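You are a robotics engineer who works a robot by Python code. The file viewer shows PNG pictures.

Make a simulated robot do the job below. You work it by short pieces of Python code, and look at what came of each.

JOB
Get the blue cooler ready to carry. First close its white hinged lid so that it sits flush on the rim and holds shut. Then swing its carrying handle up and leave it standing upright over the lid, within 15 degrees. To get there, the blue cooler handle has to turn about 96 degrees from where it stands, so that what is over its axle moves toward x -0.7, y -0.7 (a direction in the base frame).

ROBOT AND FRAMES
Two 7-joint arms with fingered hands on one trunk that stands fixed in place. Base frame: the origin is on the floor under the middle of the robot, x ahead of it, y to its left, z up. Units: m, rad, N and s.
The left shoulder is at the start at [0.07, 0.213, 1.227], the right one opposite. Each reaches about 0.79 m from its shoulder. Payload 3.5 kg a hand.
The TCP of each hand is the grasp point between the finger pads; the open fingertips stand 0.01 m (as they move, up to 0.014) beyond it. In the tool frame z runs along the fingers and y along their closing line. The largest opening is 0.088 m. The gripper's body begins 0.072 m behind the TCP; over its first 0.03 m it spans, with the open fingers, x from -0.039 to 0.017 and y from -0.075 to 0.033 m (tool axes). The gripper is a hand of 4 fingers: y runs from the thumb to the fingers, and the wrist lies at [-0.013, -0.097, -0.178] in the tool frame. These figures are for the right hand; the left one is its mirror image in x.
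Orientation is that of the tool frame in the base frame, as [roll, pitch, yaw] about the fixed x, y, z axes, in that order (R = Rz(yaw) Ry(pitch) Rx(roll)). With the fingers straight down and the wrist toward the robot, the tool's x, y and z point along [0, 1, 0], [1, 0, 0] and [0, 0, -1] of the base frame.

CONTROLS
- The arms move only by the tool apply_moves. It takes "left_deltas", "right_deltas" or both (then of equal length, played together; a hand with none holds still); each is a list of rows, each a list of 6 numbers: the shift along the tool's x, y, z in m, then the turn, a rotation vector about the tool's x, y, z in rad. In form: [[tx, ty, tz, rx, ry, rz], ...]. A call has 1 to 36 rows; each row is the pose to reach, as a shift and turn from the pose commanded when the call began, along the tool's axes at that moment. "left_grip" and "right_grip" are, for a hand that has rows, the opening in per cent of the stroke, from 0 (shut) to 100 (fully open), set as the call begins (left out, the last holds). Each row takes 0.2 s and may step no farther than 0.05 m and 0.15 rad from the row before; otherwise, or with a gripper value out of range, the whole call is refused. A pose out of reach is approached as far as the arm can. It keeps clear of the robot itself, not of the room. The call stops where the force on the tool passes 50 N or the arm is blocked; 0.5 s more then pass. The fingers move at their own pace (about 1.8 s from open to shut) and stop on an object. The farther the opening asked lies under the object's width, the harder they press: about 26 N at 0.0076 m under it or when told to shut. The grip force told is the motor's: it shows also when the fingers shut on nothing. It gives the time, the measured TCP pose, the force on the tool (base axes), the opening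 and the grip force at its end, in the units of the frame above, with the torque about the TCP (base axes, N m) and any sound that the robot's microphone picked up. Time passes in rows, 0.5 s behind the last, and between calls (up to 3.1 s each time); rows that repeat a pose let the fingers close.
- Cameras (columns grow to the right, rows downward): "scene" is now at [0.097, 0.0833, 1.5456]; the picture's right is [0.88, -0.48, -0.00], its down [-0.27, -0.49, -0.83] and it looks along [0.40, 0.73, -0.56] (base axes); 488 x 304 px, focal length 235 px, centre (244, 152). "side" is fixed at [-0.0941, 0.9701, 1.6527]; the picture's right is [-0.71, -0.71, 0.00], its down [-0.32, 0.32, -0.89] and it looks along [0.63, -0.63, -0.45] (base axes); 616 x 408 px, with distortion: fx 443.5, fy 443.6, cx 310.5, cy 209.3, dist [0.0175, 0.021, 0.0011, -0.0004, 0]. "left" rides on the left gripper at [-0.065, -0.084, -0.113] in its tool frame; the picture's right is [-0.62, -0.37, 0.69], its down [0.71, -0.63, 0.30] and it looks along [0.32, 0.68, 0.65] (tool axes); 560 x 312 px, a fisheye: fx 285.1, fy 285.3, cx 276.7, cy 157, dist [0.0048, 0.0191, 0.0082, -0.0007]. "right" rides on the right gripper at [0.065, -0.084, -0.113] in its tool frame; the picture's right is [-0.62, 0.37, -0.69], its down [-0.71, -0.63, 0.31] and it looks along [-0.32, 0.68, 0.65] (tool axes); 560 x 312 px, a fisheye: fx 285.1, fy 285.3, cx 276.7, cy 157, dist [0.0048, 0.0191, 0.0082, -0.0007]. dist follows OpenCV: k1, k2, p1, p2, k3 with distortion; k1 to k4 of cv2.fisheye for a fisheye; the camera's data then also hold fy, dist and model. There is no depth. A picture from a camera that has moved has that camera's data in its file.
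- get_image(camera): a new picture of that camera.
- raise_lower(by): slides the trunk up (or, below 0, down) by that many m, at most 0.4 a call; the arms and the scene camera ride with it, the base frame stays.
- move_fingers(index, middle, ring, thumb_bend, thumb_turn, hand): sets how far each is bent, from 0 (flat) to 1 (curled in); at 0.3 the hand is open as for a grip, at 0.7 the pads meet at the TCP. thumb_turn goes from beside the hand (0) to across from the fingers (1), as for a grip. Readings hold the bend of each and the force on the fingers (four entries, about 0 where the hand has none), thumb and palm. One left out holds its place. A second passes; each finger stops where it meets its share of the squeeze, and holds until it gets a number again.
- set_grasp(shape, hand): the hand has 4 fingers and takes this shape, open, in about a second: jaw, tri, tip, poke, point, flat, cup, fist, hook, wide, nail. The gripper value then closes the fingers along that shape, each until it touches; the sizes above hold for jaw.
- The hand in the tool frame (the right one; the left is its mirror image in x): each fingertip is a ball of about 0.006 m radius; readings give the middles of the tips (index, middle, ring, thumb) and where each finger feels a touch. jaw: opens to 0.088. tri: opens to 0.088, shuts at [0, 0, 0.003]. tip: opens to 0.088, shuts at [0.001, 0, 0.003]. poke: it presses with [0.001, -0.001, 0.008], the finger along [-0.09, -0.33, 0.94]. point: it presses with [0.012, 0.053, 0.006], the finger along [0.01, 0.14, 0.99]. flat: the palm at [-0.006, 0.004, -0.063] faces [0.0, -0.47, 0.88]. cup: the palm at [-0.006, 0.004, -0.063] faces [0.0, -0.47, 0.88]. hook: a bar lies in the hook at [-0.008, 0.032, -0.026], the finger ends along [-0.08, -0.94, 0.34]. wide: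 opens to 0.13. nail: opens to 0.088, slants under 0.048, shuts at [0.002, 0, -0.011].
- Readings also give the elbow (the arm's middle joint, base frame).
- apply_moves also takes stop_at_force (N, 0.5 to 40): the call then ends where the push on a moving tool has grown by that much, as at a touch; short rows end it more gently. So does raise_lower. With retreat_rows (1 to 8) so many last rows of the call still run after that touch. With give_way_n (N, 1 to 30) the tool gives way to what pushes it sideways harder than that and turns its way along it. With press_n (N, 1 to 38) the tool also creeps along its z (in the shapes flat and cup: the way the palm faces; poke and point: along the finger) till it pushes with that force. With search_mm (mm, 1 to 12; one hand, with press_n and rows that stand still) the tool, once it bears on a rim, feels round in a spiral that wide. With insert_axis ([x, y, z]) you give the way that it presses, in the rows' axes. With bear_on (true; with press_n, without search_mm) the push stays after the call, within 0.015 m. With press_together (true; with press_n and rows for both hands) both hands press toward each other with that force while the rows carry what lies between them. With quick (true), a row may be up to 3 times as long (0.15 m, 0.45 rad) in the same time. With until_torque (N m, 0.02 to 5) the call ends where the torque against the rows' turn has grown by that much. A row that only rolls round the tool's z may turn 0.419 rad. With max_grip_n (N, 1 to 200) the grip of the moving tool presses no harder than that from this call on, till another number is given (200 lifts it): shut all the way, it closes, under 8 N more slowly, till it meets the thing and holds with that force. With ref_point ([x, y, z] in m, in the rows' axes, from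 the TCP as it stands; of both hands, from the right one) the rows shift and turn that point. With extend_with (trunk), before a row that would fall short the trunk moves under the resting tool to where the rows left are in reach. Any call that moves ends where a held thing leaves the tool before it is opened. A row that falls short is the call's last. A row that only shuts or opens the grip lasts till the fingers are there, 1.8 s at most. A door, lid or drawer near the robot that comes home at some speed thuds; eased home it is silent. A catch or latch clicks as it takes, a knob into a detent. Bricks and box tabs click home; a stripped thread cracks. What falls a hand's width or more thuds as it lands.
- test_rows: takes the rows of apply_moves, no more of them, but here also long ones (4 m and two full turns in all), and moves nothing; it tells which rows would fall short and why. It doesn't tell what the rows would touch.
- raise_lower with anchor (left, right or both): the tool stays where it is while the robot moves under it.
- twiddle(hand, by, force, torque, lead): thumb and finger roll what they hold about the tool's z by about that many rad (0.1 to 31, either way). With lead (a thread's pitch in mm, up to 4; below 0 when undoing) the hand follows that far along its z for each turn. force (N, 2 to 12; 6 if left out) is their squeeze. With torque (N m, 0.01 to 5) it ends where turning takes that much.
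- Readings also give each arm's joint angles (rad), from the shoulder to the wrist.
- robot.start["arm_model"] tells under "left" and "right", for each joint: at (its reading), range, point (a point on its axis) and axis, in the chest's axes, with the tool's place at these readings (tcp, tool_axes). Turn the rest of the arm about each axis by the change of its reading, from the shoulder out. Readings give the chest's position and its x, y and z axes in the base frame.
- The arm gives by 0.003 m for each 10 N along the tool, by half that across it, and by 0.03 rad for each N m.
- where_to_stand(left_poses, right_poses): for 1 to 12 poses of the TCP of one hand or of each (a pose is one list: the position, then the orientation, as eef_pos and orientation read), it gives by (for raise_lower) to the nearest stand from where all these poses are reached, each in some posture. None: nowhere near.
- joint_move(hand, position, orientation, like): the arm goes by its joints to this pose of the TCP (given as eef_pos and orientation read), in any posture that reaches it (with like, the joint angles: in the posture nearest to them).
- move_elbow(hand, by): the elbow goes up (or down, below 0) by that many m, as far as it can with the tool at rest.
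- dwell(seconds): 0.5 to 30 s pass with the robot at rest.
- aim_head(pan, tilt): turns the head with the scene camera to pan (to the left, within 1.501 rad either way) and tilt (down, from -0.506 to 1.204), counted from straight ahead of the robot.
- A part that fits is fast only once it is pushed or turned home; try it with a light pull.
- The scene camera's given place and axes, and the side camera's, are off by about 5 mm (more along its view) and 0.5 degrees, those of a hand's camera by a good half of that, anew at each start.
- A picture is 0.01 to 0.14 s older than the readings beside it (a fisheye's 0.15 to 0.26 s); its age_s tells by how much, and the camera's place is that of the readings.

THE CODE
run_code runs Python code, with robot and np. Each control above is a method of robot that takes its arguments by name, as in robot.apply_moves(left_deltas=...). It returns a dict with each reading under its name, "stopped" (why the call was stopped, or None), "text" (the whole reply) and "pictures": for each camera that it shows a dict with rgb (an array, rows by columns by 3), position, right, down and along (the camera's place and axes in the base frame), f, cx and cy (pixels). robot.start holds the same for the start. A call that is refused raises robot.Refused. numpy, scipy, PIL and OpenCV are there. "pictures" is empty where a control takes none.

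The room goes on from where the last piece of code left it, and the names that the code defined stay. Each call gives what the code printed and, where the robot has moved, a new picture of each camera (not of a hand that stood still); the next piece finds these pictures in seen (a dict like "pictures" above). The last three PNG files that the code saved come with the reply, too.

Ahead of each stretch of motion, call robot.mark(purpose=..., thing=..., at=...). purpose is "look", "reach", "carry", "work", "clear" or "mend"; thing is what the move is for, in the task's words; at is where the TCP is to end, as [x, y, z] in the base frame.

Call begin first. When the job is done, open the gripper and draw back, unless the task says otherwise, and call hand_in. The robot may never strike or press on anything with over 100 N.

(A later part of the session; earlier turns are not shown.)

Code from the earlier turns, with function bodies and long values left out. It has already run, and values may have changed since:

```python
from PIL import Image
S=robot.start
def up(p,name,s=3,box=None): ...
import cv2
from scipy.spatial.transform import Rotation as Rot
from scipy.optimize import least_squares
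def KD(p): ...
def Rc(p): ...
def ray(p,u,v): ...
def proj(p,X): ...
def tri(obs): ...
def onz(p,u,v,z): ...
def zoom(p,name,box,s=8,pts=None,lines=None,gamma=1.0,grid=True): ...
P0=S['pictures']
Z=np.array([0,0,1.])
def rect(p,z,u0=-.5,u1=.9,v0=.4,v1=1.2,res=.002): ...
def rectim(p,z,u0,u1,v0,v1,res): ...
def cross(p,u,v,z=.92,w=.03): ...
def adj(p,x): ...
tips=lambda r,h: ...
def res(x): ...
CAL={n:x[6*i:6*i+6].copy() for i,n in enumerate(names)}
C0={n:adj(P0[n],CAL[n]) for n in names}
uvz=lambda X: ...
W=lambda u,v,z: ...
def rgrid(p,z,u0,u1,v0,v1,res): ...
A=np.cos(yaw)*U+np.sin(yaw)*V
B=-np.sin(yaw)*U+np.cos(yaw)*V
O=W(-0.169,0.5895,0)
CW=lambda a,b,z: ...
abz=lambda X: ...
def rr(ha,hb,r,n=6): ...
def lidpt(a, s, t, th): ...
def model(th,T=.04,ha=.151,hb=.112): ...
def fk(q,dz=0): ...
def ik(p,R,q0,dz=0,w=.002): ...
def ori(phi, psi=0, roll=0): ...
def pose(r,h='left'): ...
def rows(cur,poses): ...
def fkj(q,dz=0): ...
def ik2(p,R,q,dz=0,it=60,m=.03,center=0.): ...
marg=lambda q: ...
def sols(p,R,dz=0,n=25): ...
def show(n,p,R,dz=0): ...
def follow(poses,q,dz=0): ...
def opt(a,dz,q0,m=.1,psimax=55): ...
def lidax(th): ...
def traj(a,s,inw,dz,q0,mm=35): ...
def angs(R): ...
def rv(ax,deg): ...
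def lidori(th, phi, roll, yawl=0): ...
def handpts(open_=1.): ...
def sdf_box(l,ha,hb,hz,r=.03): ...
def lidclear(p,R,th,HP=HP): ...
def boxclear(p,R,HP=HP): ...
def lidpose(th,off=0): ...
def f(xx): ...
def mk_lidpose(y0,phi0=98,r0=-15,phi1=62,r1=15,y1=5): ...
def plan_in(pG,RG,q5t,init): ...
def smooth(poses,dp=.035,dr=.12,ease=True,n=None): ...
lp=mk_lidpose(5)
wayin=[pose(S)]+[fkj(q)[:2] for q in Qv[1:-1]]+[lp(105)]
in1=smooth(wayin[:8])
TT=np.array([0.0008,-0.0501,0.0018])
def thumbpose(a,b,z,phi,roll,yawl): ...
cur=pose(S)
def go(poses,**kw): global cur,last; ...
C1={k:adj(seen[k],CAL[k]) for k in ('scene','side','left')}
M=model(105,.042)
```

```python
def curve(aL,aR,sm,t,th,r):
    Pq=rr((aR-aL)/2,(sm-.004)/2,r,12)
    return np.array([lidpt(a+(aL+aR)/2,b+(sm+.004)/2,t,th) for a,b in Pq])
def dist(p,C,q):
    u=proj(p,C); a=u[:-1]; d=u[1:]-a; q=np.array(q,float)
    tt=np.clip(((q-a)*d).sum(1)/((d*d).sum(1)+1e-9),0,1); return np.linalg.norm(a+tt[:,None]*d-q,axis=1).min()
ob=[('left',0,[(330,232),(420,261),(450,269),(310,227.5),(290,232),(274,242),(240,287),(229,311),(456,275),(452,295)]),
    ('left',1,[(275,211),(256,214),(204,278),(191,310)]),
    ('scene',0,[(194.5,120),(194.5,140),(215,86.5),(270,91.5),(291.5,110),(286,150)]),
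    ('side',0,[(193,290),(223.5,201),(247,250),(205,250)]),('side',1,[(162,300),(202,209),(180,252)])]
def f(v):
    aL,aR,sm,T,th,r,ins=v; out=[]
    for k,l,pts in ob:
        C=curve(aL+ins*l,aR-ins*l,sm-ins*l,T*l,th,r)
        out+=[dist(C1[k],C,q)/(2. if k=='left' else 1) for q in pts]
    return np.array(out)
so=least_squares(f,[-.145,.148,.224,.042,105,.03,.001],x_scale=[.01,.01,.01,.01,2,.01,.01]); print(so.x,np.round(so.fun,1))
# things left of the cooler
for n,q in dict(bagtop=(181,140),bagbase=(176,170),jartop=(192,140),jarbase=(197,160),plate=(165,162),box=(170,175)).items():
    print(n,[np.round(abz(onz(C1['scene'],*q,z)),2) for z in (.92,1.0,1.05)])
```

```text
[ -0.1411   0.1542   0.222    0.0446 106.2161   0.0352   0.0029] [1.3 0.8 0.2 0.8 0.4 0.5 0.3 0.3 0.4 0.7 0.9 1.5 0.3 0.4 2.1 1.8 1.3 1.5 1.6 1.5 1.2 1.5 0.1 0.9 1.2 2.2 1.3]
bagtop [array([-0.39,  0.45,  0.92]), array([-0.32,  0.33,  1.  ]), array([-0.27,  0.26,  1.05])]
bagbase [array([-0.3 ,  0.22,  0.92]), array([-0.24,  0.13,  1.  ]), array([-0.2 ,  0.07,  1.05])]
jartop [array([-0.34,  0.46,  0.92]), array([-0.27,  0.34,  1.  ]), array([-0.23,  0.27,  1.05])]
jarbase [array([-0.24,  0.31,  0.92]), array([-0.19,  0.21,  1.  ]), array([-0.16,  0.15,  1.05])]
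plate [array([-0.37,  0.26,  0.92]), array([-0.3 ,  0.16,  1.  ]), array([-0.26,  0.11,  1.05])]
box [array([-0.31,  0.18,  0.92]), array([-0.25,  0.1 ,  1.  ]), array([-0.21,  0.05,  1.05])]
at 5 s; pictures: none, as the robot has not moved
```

```python
O=O+.005*A
def lp(th,off=0):
    phi=np.interp(th,[5,105],[62,98]); roll=np.interp(th,[5,105],[4,-15]); a=np.interp(th,[5,40,105],[-.120,-.118,-.117])
    return lidpt(a,.168,.023+off,th),lidori(th,phi,roll,np.interp(th,[5,105],[27,5]))
pa=(lp(105)[0]+.02*lidax(105)[0]-.004*A, wayin[8][1])
seg1=smooth([cur,pa,lp(102)],dp=.018,ease=False)
seg2=[lp(t) for t in np.linspace(102,80,7)[1:]]
ep=[thumbpose(-.156,-.065,1.108,58,3,27),thumbpose(-.165,-.065,1.095,52,2,27),thumbpose(-.165,-.065,1.07,45,0,27)]
t=robot.test_rows(left_deltas=rows(cur,seg1+seg2+[lp(t) for t in (70,60,50,40,30,18)]+ep))['text'].split('\n')[0]; print(t,len(seg1))
print([round(lidclear(p,R,106).min(),3) for p,R in seg1])
if t.startswith('every'):
    r=go(seg1)
    robot.mark(purpose='work',thing='white cooler lid',at=list(map(float,lp(20)[0])))
    r=go(seg2,stop_at_force=5)
```

```text
every row is in reach 4
[np.float64(0.013), np.float64(0.012), np.float64(0.009), np.float64(0.003)]
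time_s: 6.5
left_eef_pos: [0.3362, 0.7406, 1.2541]
left_orientation: [2.638, 1.463, 1.997]
left_contact_force: [1.4, 3.1, 2.4]
left_ft_torque: [0.08, -0.03, 0.01]
left_width: 0.0855
left_grip_force: 0.1
left_shape: jaw
left_bend: [0.28, 0.3, 0.3, 0.3, 0.97]
left_finger forces: [3.8, 0.1, 0.1, 0.0, 0.1, 0.0]
left_fingertips: [[-0.0059, 0.0517, 0.0009], [0.0095, 0.0498, 0.0024], [0.0234, 0.0499, -0.0002], [0.0008, -0.0501, 0.0018]]
left_touch: [[-0.0073, 0.0421, -0.0143], -, -, -]
left_joint angles: [2.061, 1.597, 0.684, 0.215, -1.075, -1.164, 0.92]
left_elbow: [0.0905, 0.5081, 1.2116]
right_eef_pos: [0.4022, 0.0593, 1.4904]
right_orientation: [-3.139, 0.001, 1.572]
right_contact_force: [-0.8, 0.1, 0.7]
right_ft_torque: [-0.01, 0.04, 0.0]
right_width: 0.0874
right_grip_force: 0.1
right_shape: jaw
right_bend: [0.3, 0.3, 0.3, 0.3, 0.97]
right_finger forces: [0.0, 0.0, 0.0, 0.0, 0.0, 0.1]
right_fingertips: [[0.0048, 0.0486, 0.0016], [-0.0082, 0.05, 0.0026], [-0.023, 0.0492, -0.0001], [-0.0001, -0.0495, 0.001]]
right_joint angles: [2.934, -0.297, 0.333, 0.62, -0.784, -1.66, 1.22]
right_elbow: [0.1534, -0.115, 1.4957]
left joints allow a turn about the tool's z of: [0.349, -0.873]
trunk travel left (down, up): [-0.79, 0.05]
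chest position: [0.002, 0.0045, 1.2268]
chest axes: [[1.0, 0.0001, -0.0014], [-0.0001, 1.0, -0.0037], [0.0014, 0.0037, 1.0]]
head pan, tilt: [1.072, 0.586]
abz [-0.1174  0.1749  1.2541] err [-0.0004  0.0015 -0.0004] 0.2972276532983399
F abz [-1.1184  3.2124  2.4   ] tips [array([-0.122,  0.226,  1.263]), array([-0.122,  0.225,  1.247]), array([-0.126,  0.225,  1.233]), array([-0.11 ,  0.125,  1.251])]
time_s: 9.6
left_eef_pos: [0.2905, 0.6947, 1.2636]
left_orientation: [2.036, 1.175, 1.3]
left_contact_force: [-0.1, 1.6, 1.2]
left_ft_torque: [0.01, -0.04, 0.01]
left_width: 0.088
left_grip_force: 0.0
left_shape: jaw
left_bend: [0.3, 0.3, 0.3, 0.29, 0.97]
left_finger forces: [2.1, 0.0, 0.0, 0.0, 0.0, 0.0]
left_fingertips: [[-0.0053, 0.0503, 0.0017], [0.0095, 0.0498, 0.0024], [0.0234, 0.0499, -0.0002], [0.0008, -0.0501, 0.0018]]
left_touch: [[-0.0061, 0.0337, -0.0274], -, -, -]
left_joint angles: [2.114, 1.677, 0.759, 0.243, -1.477, -1.244, 0.969]
left_elbow: [0.0722, 0.5052, 1.1981]
right_eef_pos: [0.4036, 0.0589, 1.4902]
right_orientation: [-3.139, 0.001, 1.57]
right_contact_force: [0.6, -0.6, -0.9]
right_ft_torque: [0.01, 0.03, -0.02]
right_width: 0.0874
right_grip_force: 0.0
right_shape: jaw
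right_bend: [0.3, 0.3, 0.3, 0.3, 0.97]
right_finger forces: [0.0, 0.0, 0.0, 0.0, 0.1, 0.0]
right_fingertips: [[0.0048, 0.0486, 0.0016], [-0.0082, 0.05, 0.0026], [-0.023, 0.0492, -0.0001], [-0.0001, -0.0495, 0.001]]
right_joint angles: [2.932, -0.298, 0.333, 0.616, -0.782, -1.66, 1.218]
right_elbow: [0.157, -0.1162, 1.4933]
left joints allow a turn about the tool's z of: [0.698, 0.0]
trunk travel left (down, up): [-0.79, 0.05]
chest position: [0.0008, 0.0038, 1.2256]
chest axes: [[1.0, 0.0001, -0.001], [-0.0001, 1.0, -0.0032], [0.001, 0.0032, 1.0]]
head pan, tilt: [1.072, 0.586]
abz [-0.119   0.1102  1.2636] err [-0.0016  0.0007 -0.0008] 0.47076342222733314
F abz [-1.1739  1.0918  1.2   ] tips [array([-0.116,  0.156,  1.286]), array([-0.118,  0.16 ,  1.272]), array([-0.123,  0.165,  1.259]), array([-0.118,  0.064,  1.245])]
at 10 s; pictures: scene, left, side
```

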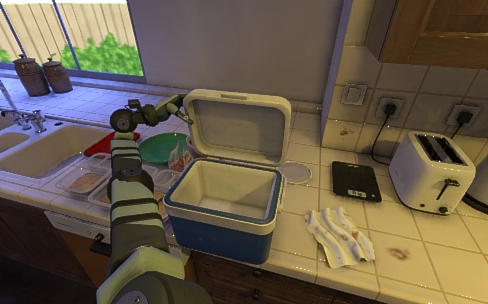

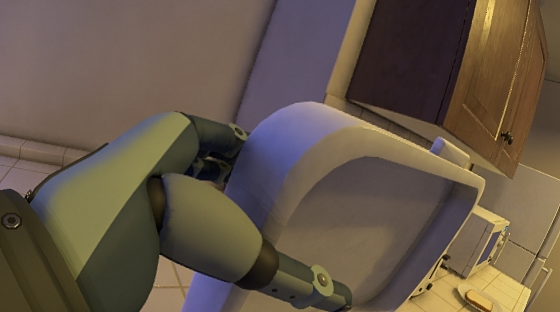

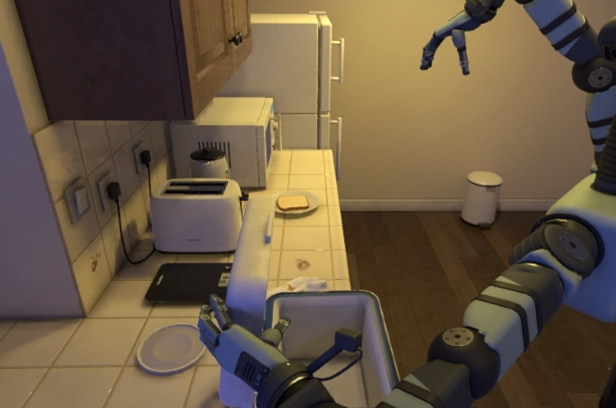

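```python
seg3=[lp(t) for t in np.linspace(80,22,13)[1:]]
print(robot.test_rows(left_deltas=rows(cur,seg3+[lp(18)]+ep))['text'].split('\n')[0])
C1={k:adj(seen[k],CAL[k]) for k in ('scene','side','left')}
im=np.hstack([cv2.resize(z[190:408,150:420],None,fx=2.5,fy=2.5,interpolation=cv2.INTER_CUBIC) for z in (P0['side']['rgb'],seen['side']['rgb'])]); Image.fromarray(im).save('a.png')
zoom(C1['side'],'b.png',(150,180,420,408),4,gamma=.7,lines=model(84,.044,.148,.11),pts=tips(last,'left'))
```

```text
every row is in reach
at 10 s; pictures: scene, side, a.png, b.png
```

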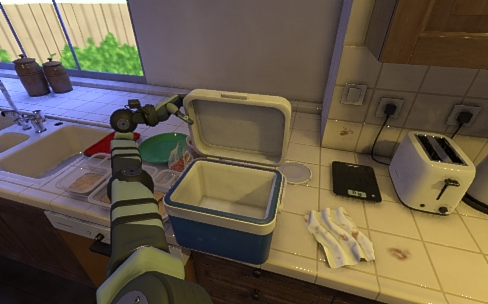

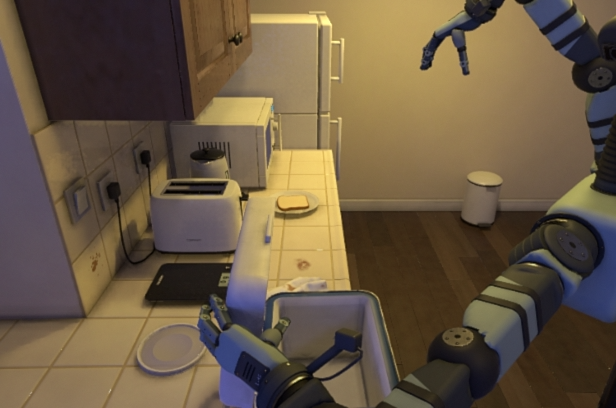

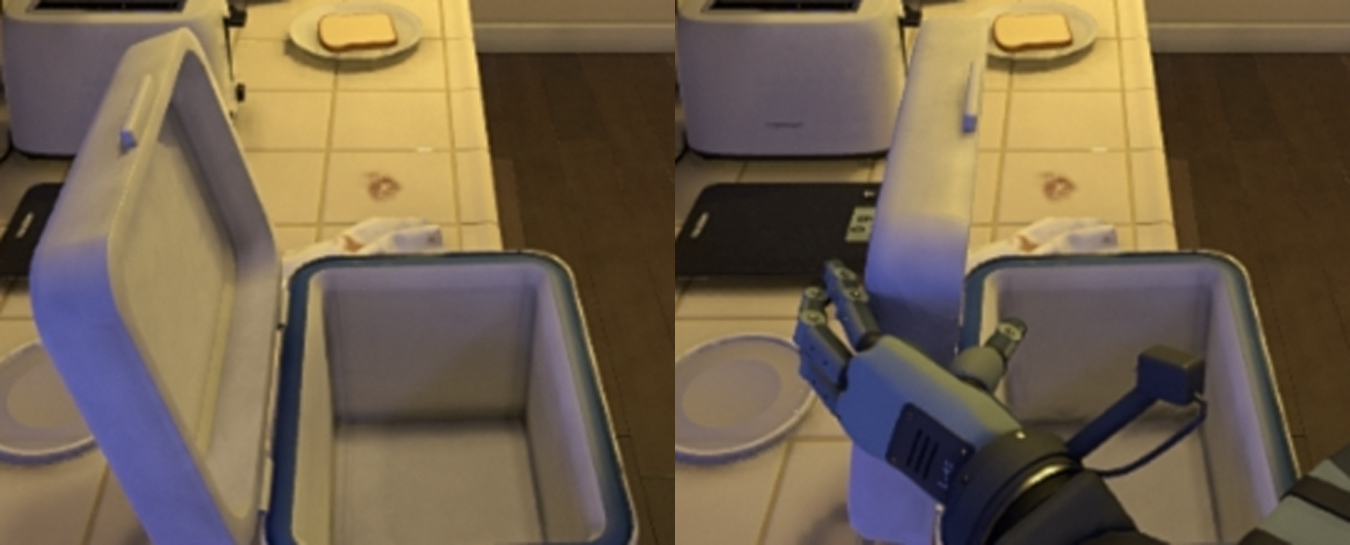

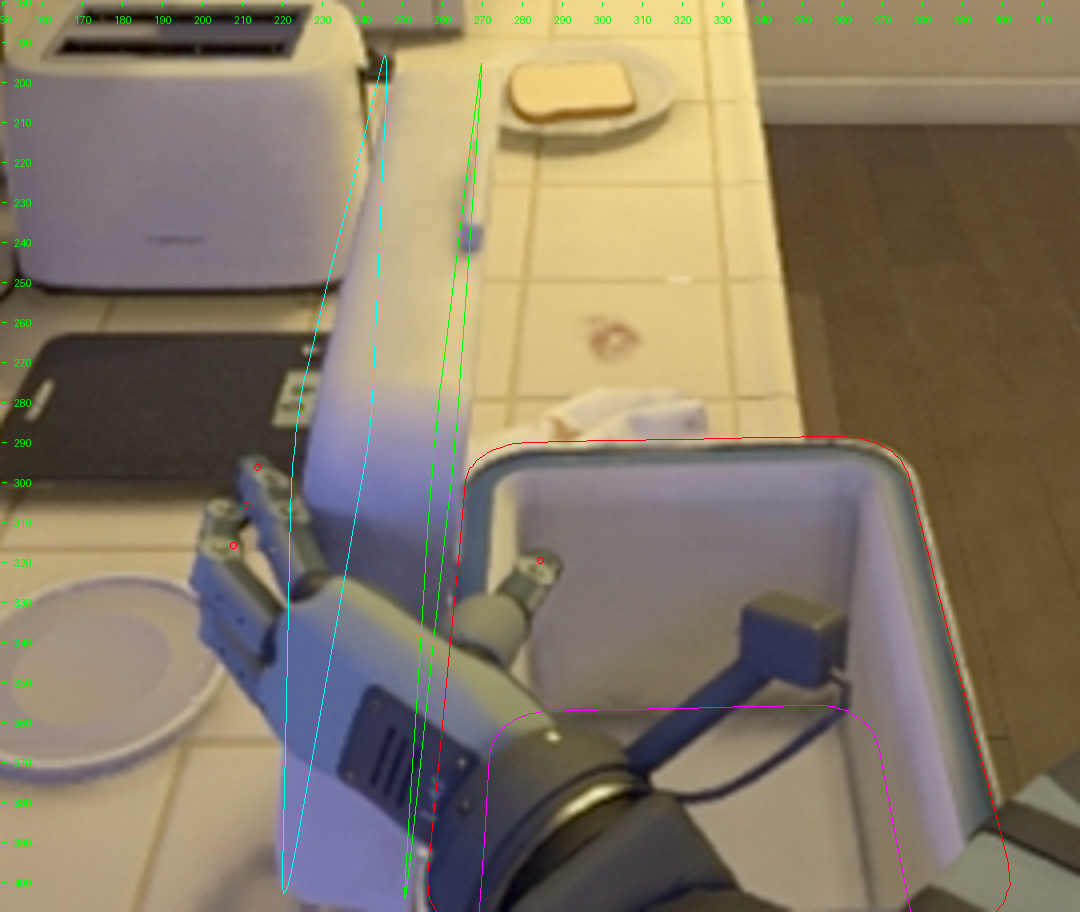

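```python
def lp2(th):
    p,R=lp(th); return p-np.interp(th,[22,60,80],[.003,.005,0])*A,R
w=np.r_[.5,.8,np.ones(10),.8,.5]; tt=80-58*np.cumsum(w)/w.sum()
seg3=[lp2(t) for t in tt]
t=robot.test_rows(left_deltas=rows(cur,seg3+ep))['text'].split('\n')[0]; print(t)
if t.startswith('every'): r=go(seg3)
```

```text
every row is in reach
time_s: 13.0
left_eef_pos: [0.1893, 0.5942, 1.178]
left_orientation: [2.11, 0.361, 1.243]
left_contact_force: [-0.9, 0.8, -2.7]
left_ft_torque: [0.02, -0.09, -0.01]
left_width: 0.0818
left_grip_force: 0.0
left_shape: jaw
left_bend: [0.31, 0.3, 0.3, 0.34, 0.98]
left_finger forces: [0.1, 0.1, 0.1, 0.0, 2.7, 0.0]
left_fingertips: [[-0.0054, 0.048, 0.0035], [0.0095, 0.0498, 0.0024], [0.0234, 0.0499, -0.0002], [-0.0001, -0.0501, 0.0004]]
left_touch: [-, -, -, [-0.0032, -0.0403, -0.0166]]
left_joint angles: [1.375, 2.278, 1.075, 1.304, -1.386, -1.047, -0.391]
left_elbow: [-0.1, 0.4526, 1.2475]
right_eef_pos: [0.4014, 0.0608, 1.4896]
right_orientation: [-3.139, 0.001, 1.572]
right_contact_force: [-0.1, -0.1, 0.3]
right_ft_torque: [0.03, 0.02, 0.03]
right_width: 0.0874
right_grip_force: 0.0
right_shape: jaw
right_bend: [0.3, 0.3, 0.3, 0.3, 0.97]
right_finger forces: [0.0, 0.0, 0.1, 0.0, 0.1, 0.0]
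right_fingertips: [[0.0048, 0.0486, 0.0016], [-0.0082, 0.05, 0.0026], [-0.023, 0.0492, -0.0001], [-0.0001, -0.0495, 0.001]]
right_joint angles: [2.936, -0.298, 0.33, 0.623, -0.777, -1.655, 1.211]
right_elbow: [0.1542, -0.1157, 1.4942]
left joints allow a turn about the tool's z of: [0.175, -3.84]
trunk travel left (down, up): [-0.79, 0.05]
chest position: [0.0002, 0.0038, 1.2263]
chest axes: [[1.0, 0.0, -0.0003], [0.0, 1.0, -0.0032], [0.0003, 0.0032, 1.0]]
head pan, tilt: [1.072, 0.586]
abz [-0.1232 -0.0324  1.178 ] err [-0.0012 -0.0012 -0.0013] 0.4209786637382639
F abz [-1.2035 -0.0392 -2.7   ] tips [array([-0.102, -0.013,  1.217]), array([-0.108,  0.001,  1.213]), array([-0.116,  0.012,  1.21 ]), array([-0.14 , -0.057,  1.138])]
at 13 s; pictures: scene, left, side
```

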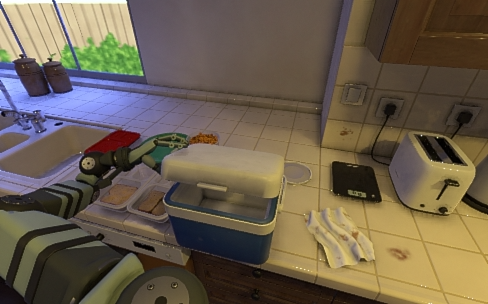

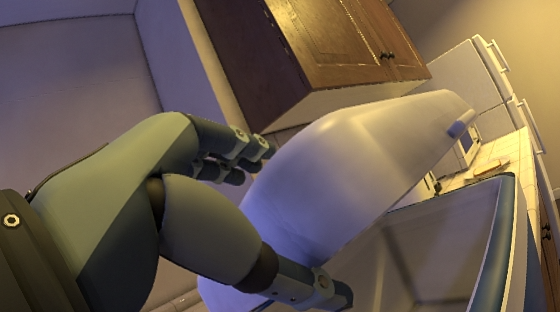

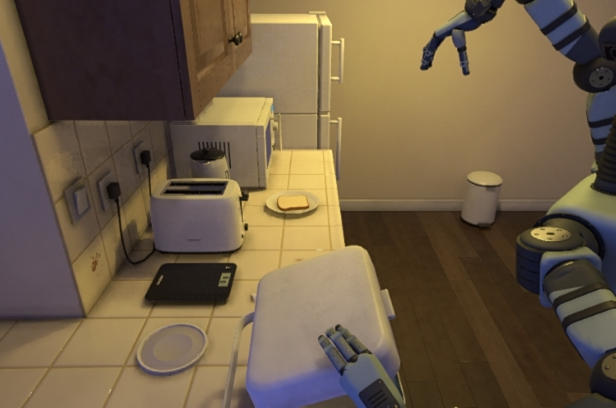

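```python
C1={k:adj(seen[k],CAL[k]) for k in ('scene','side','left')}
p,R=pose(last); print('touch',abz(p+R@np.array([-0.0032,-0.0403,-0.0166])))
M=model(19,.044,.148,.11)
zoom(C1['scene'],'a.png',(110,115,310,275),6,gamma=.7,lines=M,pts=tips(last,'left'))
zoom(C1['side'],'b.png',(200,235,420,408),6,gamma=.7,lines=M,pts=tips(last,'left'))
zoom(C1['left'],'c.png',(160,70,560,312),3.5,gamma=.7,lines=M[:3])
```

```text
touch [-0.1498 -0.0581  1.1548]
at 13 s; pictures: a.png, b.png, c.png
```

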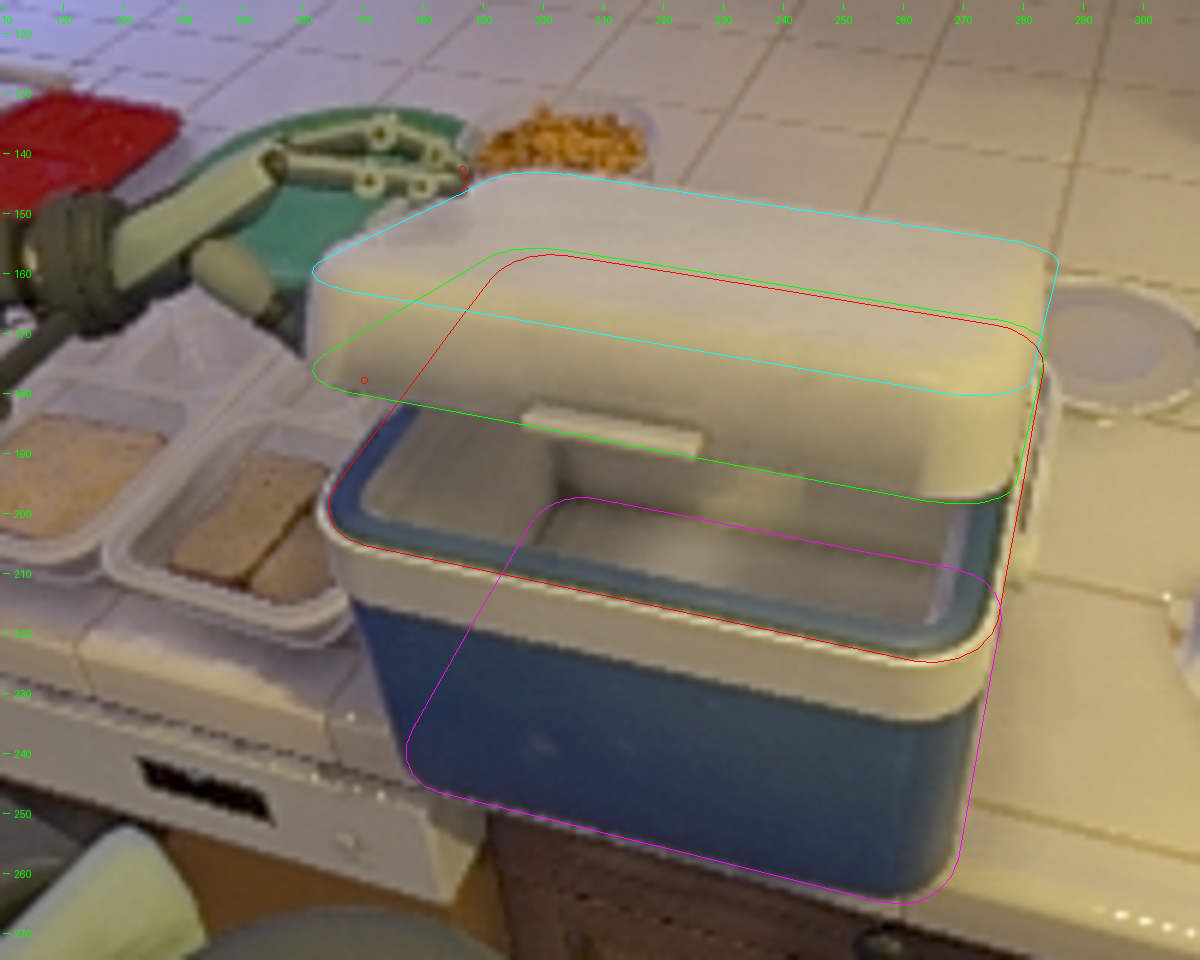

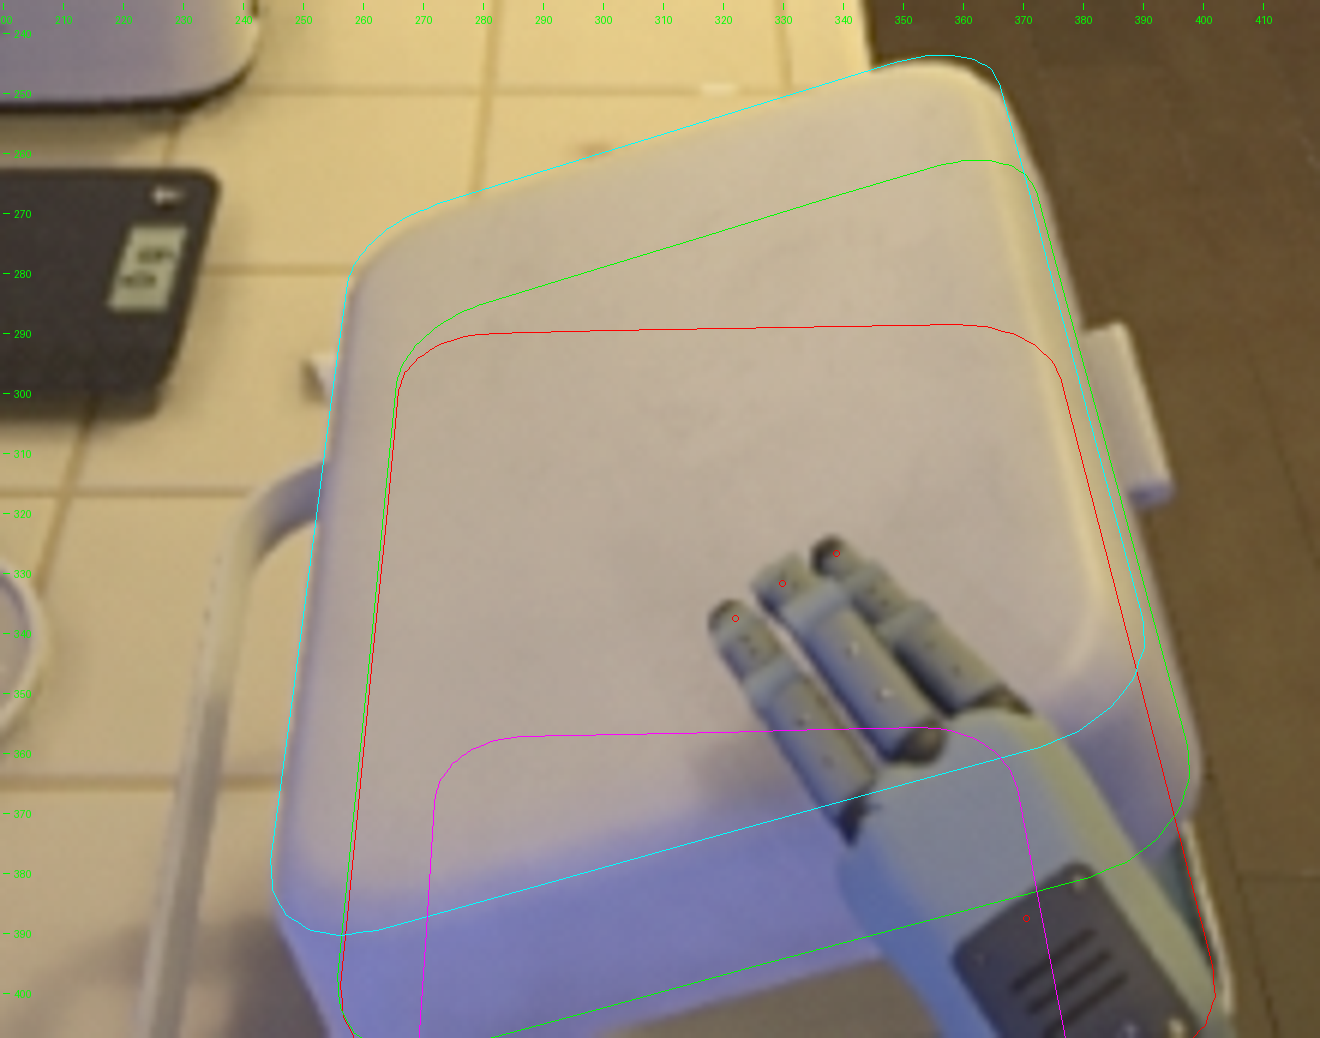

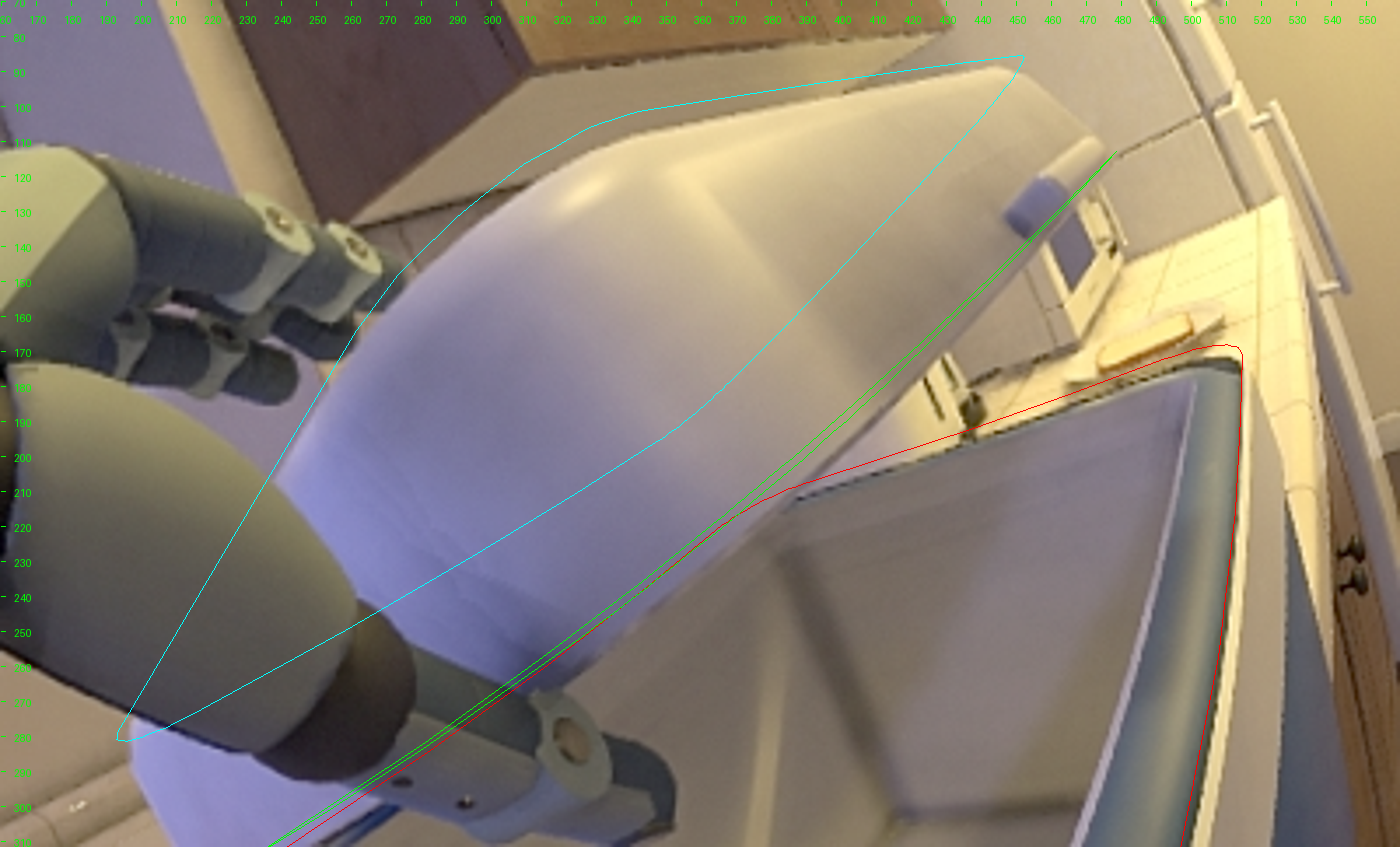

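```python
tp=[(-.1405,-.058,1.131),(-.141,-.059,1.121),(-.143,-.060,1.113),(-.146,-.061,1.107),(-.150,-.061,1.104),(-.153,-.062,1.102),(-.156,-.062,1.099),(-.158,-.063,1.096),(-.160,-.063,1.092),(-.163,-.065,1.088),(-.166,-.067,1.085)]
Rs=Rot.from_matrix([cur[1],lidori(0,60,3,27)])
from scipy.spatial.transform import Slerp
sl=Slerp([0,1],Rs)
seg4=[]
for i,q in enumerate(tp):
    R=sl(min(1,(i+1)/7)).as_matrix(); seg4.append((CW(*q)-R@TT,R))
pr=[thumbpose(-.168,-.09,1.085,50,0,27),thumbpose(-.168,-.11,1.08,45,0,27),thumbpose(-.168,-.11,1.06,45,0,27)]
t=robot.test_rows(left_deltas=rows(cur,seg4+pr))['text'].split('\n')[0]; print(t)
t=robot.test_rows(left_deltas=rows(cur,seg4))['text'].split('\n')[0]; print(t)
if t.startswith('every'):
    robot.mark(purpose='work',thing='white cooler lid',at=list(map(float,seg4[-1][0])))
    r=go(seg4)
```

```text
every row is in reach
every row is in reach
time_s: 18.7
left_eef_pos: [0.158, 0.593, 1.1283]
left_orientation: [2.118, 0.05, 1.286]
left_contact_force: [-0.2, -0.8, 0.4]
left_ft_torque: [0.0, 0.04, -0.01]
left_width: 0.0868
left_grip_force: 0.2
left_shape: jaw
left_bend: [0.31, 0.3, 0.3, 0.3, 0.97]
left_finger forces: [0.0, 0.0, 0.0, 0.0, 0.0, 0.0]
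left_fingertips: [[-0.0054, 0.048, 0.0035], [0.0095, 0.0498, 0.0024], [0.0234, 0.0499, -0.0002], [0.0001, -0.0497, 0.0019]]
left_joint angles: [1.585, 2.386, 0.983, 1.325, -1.248, -1.223, -0.838]
left_elbow: [-0.1254, 0.4344, 1.2094]
right_eef_pos: [0.4015, 0.0603, 1.4895]
right_orientation: [-3.139, 0.001, 1.572]
right_contact_force: [0.2, -0.1, -1.0]
right_ft_torque: [-0.02, 0.02, -0.02]
right_width: 0.0874
right_grip_force: 0.1
right_shape: jaw
right_bend: [0.3, 0.3, 0.3, 0.3, 0.97]
right_finger forces: [0.1, 0.0, 0.0, 0.0, 0.0, 0.1]
right_fingertips: [[0.0048, 0.0486, 0.0016], [-0.0082, 0.05, 0.0026], [-0.023, 0.0492, -0.0001], [-0.0001, -0.0495, 0.001]]
right_joint angles: [2.932, -0.3, 0.332, 0.618, -0.791, -1.656, 1.227]
right_elbow: [0.1528, -0.1171, 1.494]
left joints allow a turn about the tool's z of: [0.0, -5.934]
trunk travel left (down, up): [-0.79, 0.05]
chest position: [-0.0005, 0.0033, 1.228]
chest axes: [[1.0, 0.0, -0.0004], [0.0, 1.0, -0.0025], [0.0004, 0.0025, 1.0]]
head pan, tilt: [1.072, 0.586]
heard: click
abz [-0.1451 -0.0548  1.1283] err [-0.0004 -0.0001 -0.0004] 0.24455676103420362
F abz [ 0.4056 -0.718   0.4   ] tips [array([-0.119, -0.045,  1.168]), array([-0.125, -0.032,  1.169]), array([-0.134, -0.02 ,  1.17 ]), array([-0.166, -0.068,  1.085])]
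at 19 s; pictures: scene, left, side
```

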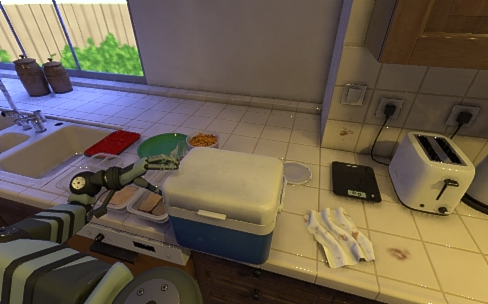

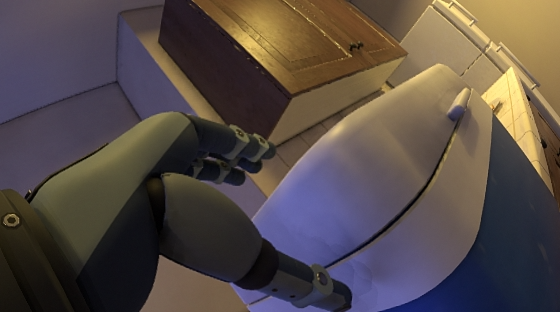

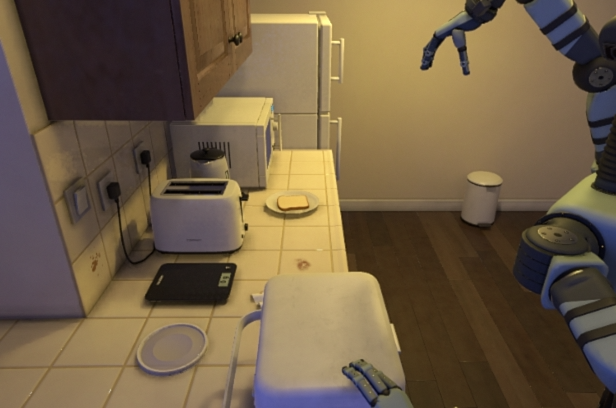

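```python
C2={k:adj(seen[k],CAL[k]) for k in ('scene','side','left')}
M=model(0,.044,.148,.11)
zoom(C2['scene'],'a.png',(150,125,310,275),8,gamma=.7)
zoom(C2['side'],'b.png',(200,255,420,408),6,gamma=.7,lines=M[2:3])
zoom(C2['left'],'c.png',(220,50,520,312),4.5,gamma=.7)
```

```text
at 19 s; pictures: a.png, b.png, c.png
```

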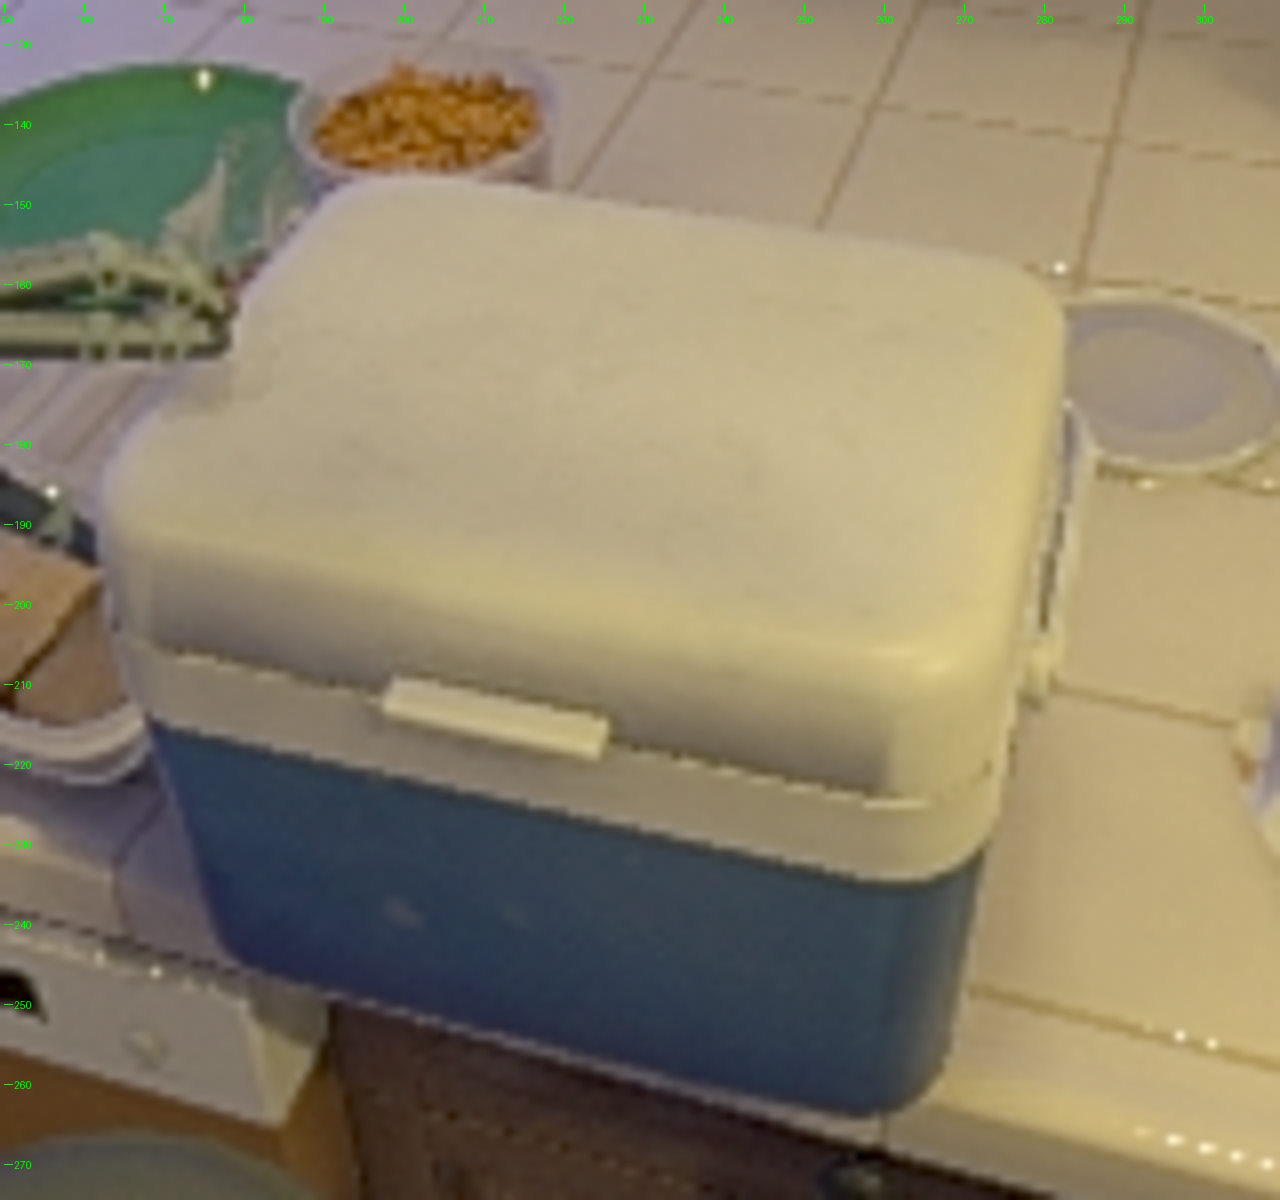

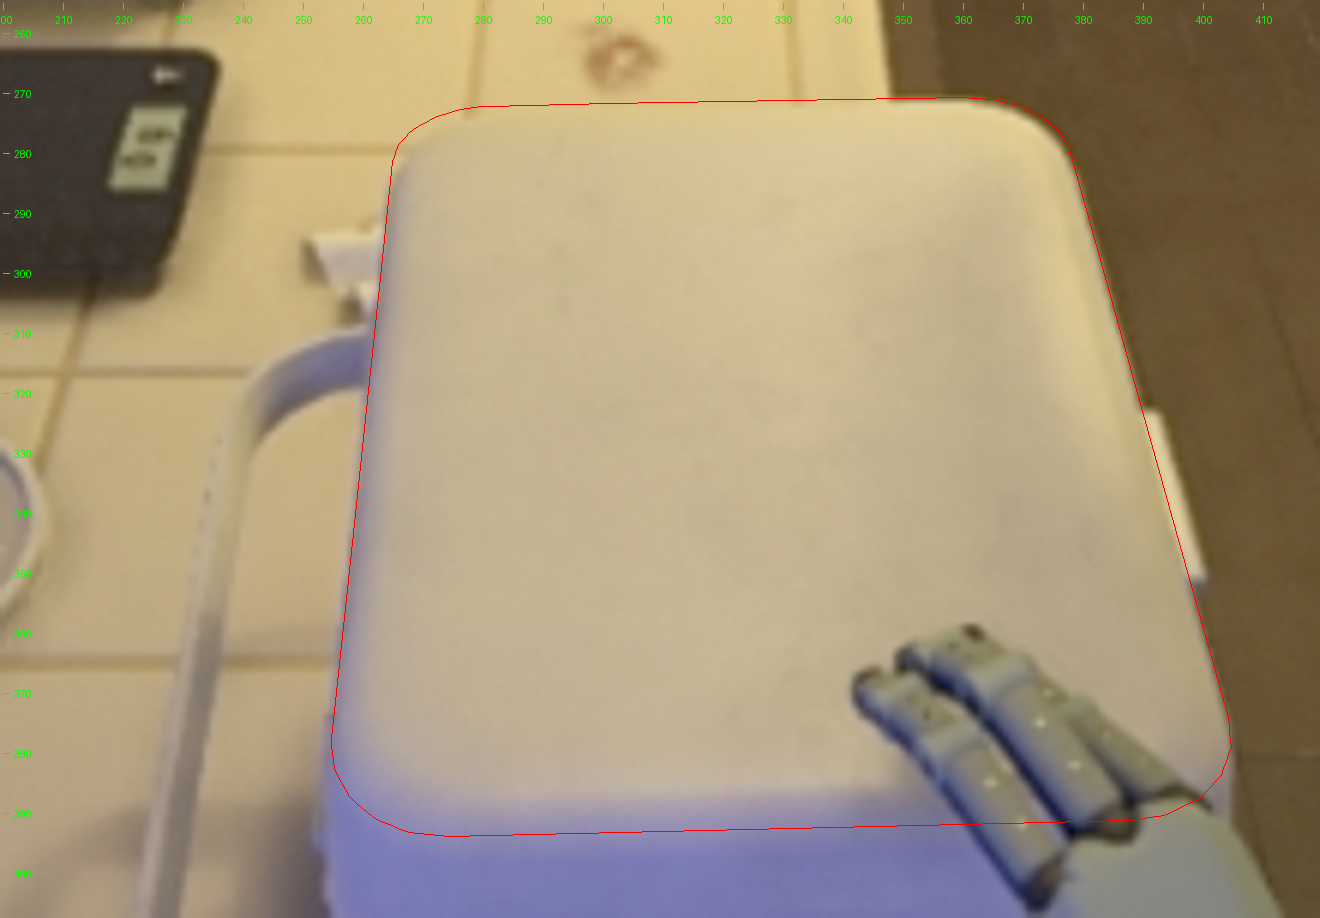

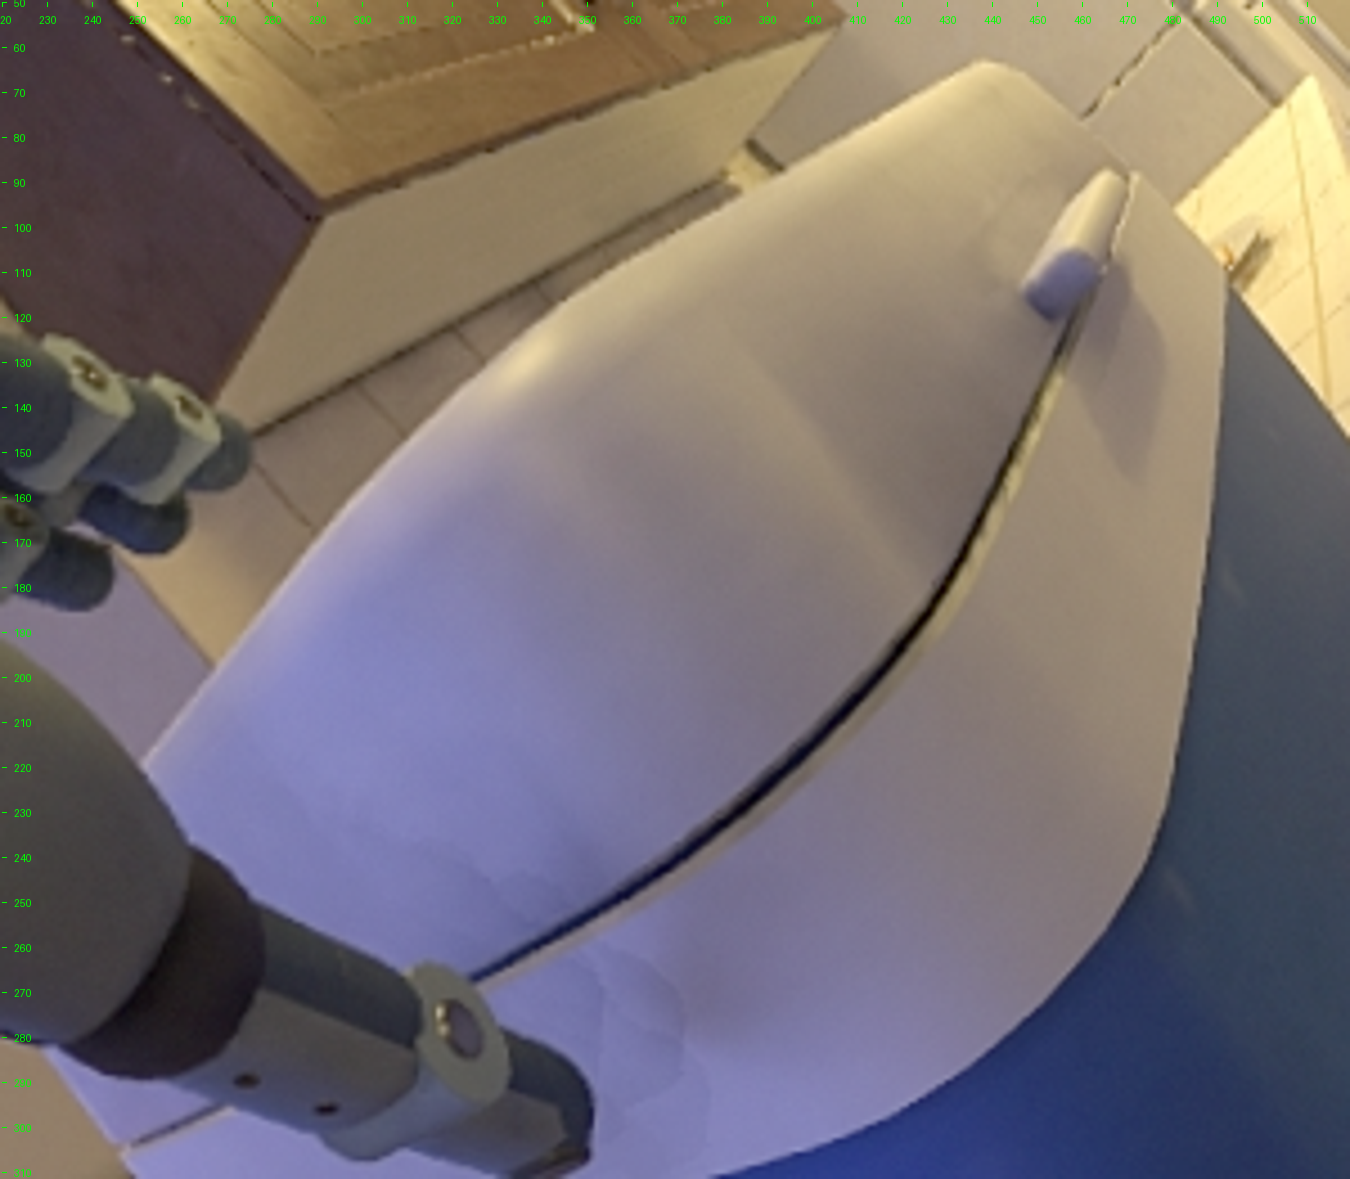

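```python
def hpt(a,r,w,al,zp,bp=0.):
    t=np.radians(al); return CW(a,bp+r*np.sin(t)+w*np.cos(t),zp+r*np.cos(t)-w*np.sin(t))
def hcurve(ha,Rr,rc,w,al,zp,bp=0.):
    L=[(ha,r) for r in np.linspace(-.008,Rr-rc,8)]+[(ha-rc+rc*np.cos(t),Rr-rc+rc*np.sin(t)) for t in np.linspace(0,np.pi/2,8)]+[(a,Rr) for a in np.linspace(ha-rc,0,8)]
    L=L+[(-a,r) for a,r in L[::-1]]
    return np.array([hpt(a,r,w,al,zp,bp) for a,r in L])
for q in [(279.5,208),(279,212),(280,205)]:
    o,d=ray(C2['scene'],*q); t=(0-abz(o)[1])/(d@B); print(q,abz(o+t*d))
for q in [(260,309.5),(260,318.5)]:
    o,d=ray(C2['side'],*q); print(q,[abz(o+(aa-abz(o)[0])/(d@A)*d) for aa in (.148,.153,.158)])
for q in [(234,340),(239.5,340),(223.5,404),(229.5,404)]:
    print(q,[abz(onz(C2['side'],*q,z)) for z in (1.02,1.04)])
def hmodel(al,zp=1.048,Rr=.157,ha=.158,rc=.035,w=.01,th=.005):
    return [hcurve(ha,Rr,rc,-w,al,zp),hcurve(ha-th,Rr-th,rc-th,-w,al,zp),hcurve(ha-th,Rr-th,rc-th,w,al,zp),hcurve(ha,Rr,rc,w,al,zp)]
H=hmodel(96)
zoom(C2['side'],'a.png',(205,295,285,408),10,gamma=.7,lines=H)
zoom(C2['scene'],'b.png',(255,160,305,225),16,gamma=.7,lines=H)
zoom(C0['left'],'c.png',(365,220,465,260),14,gamma=.7,lines=H)
```

```text
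(279.5, 208) [ 0.1518 -0.      1.0446]
(279, 212) [0.1519 0.     1.0282]
(280, 205) [0.152  0.     1.0567]
(260, 309.5) [array([0.148 , 0.1265, 1.0461]), array([0.153, 0.127, 1.042]), array([0.158 , 0.1276, 1.0379])]
(260, 318.5) [array([0.148 , 0.1277, 1.0221]), array([0.153 , 0.1283, 1.0178]), array([0.158 , 0.1289, 1.0136])]
(234, 340) [array([0.0882, 0.1751, 1.02  ]), array([0.0667, 0.1709, 1.04  ])]
(239.5, 340) [array([0.0878, 0.1641, 1.02  ]), array([0.0663, 0.1603, 1.04  ])]
(223.5, 404) [array([-0.0625,  0.1737,  1.02  ]), array([-0.0792,  0.1695,  1.04  ])]
(229.5, 404) [array([-0.0628,  0.1636,  1.02  ]), array([-0.0796,  0.1597,  1.04  ])]
at 19 s; pictures: a.png, b.png, c.png
```

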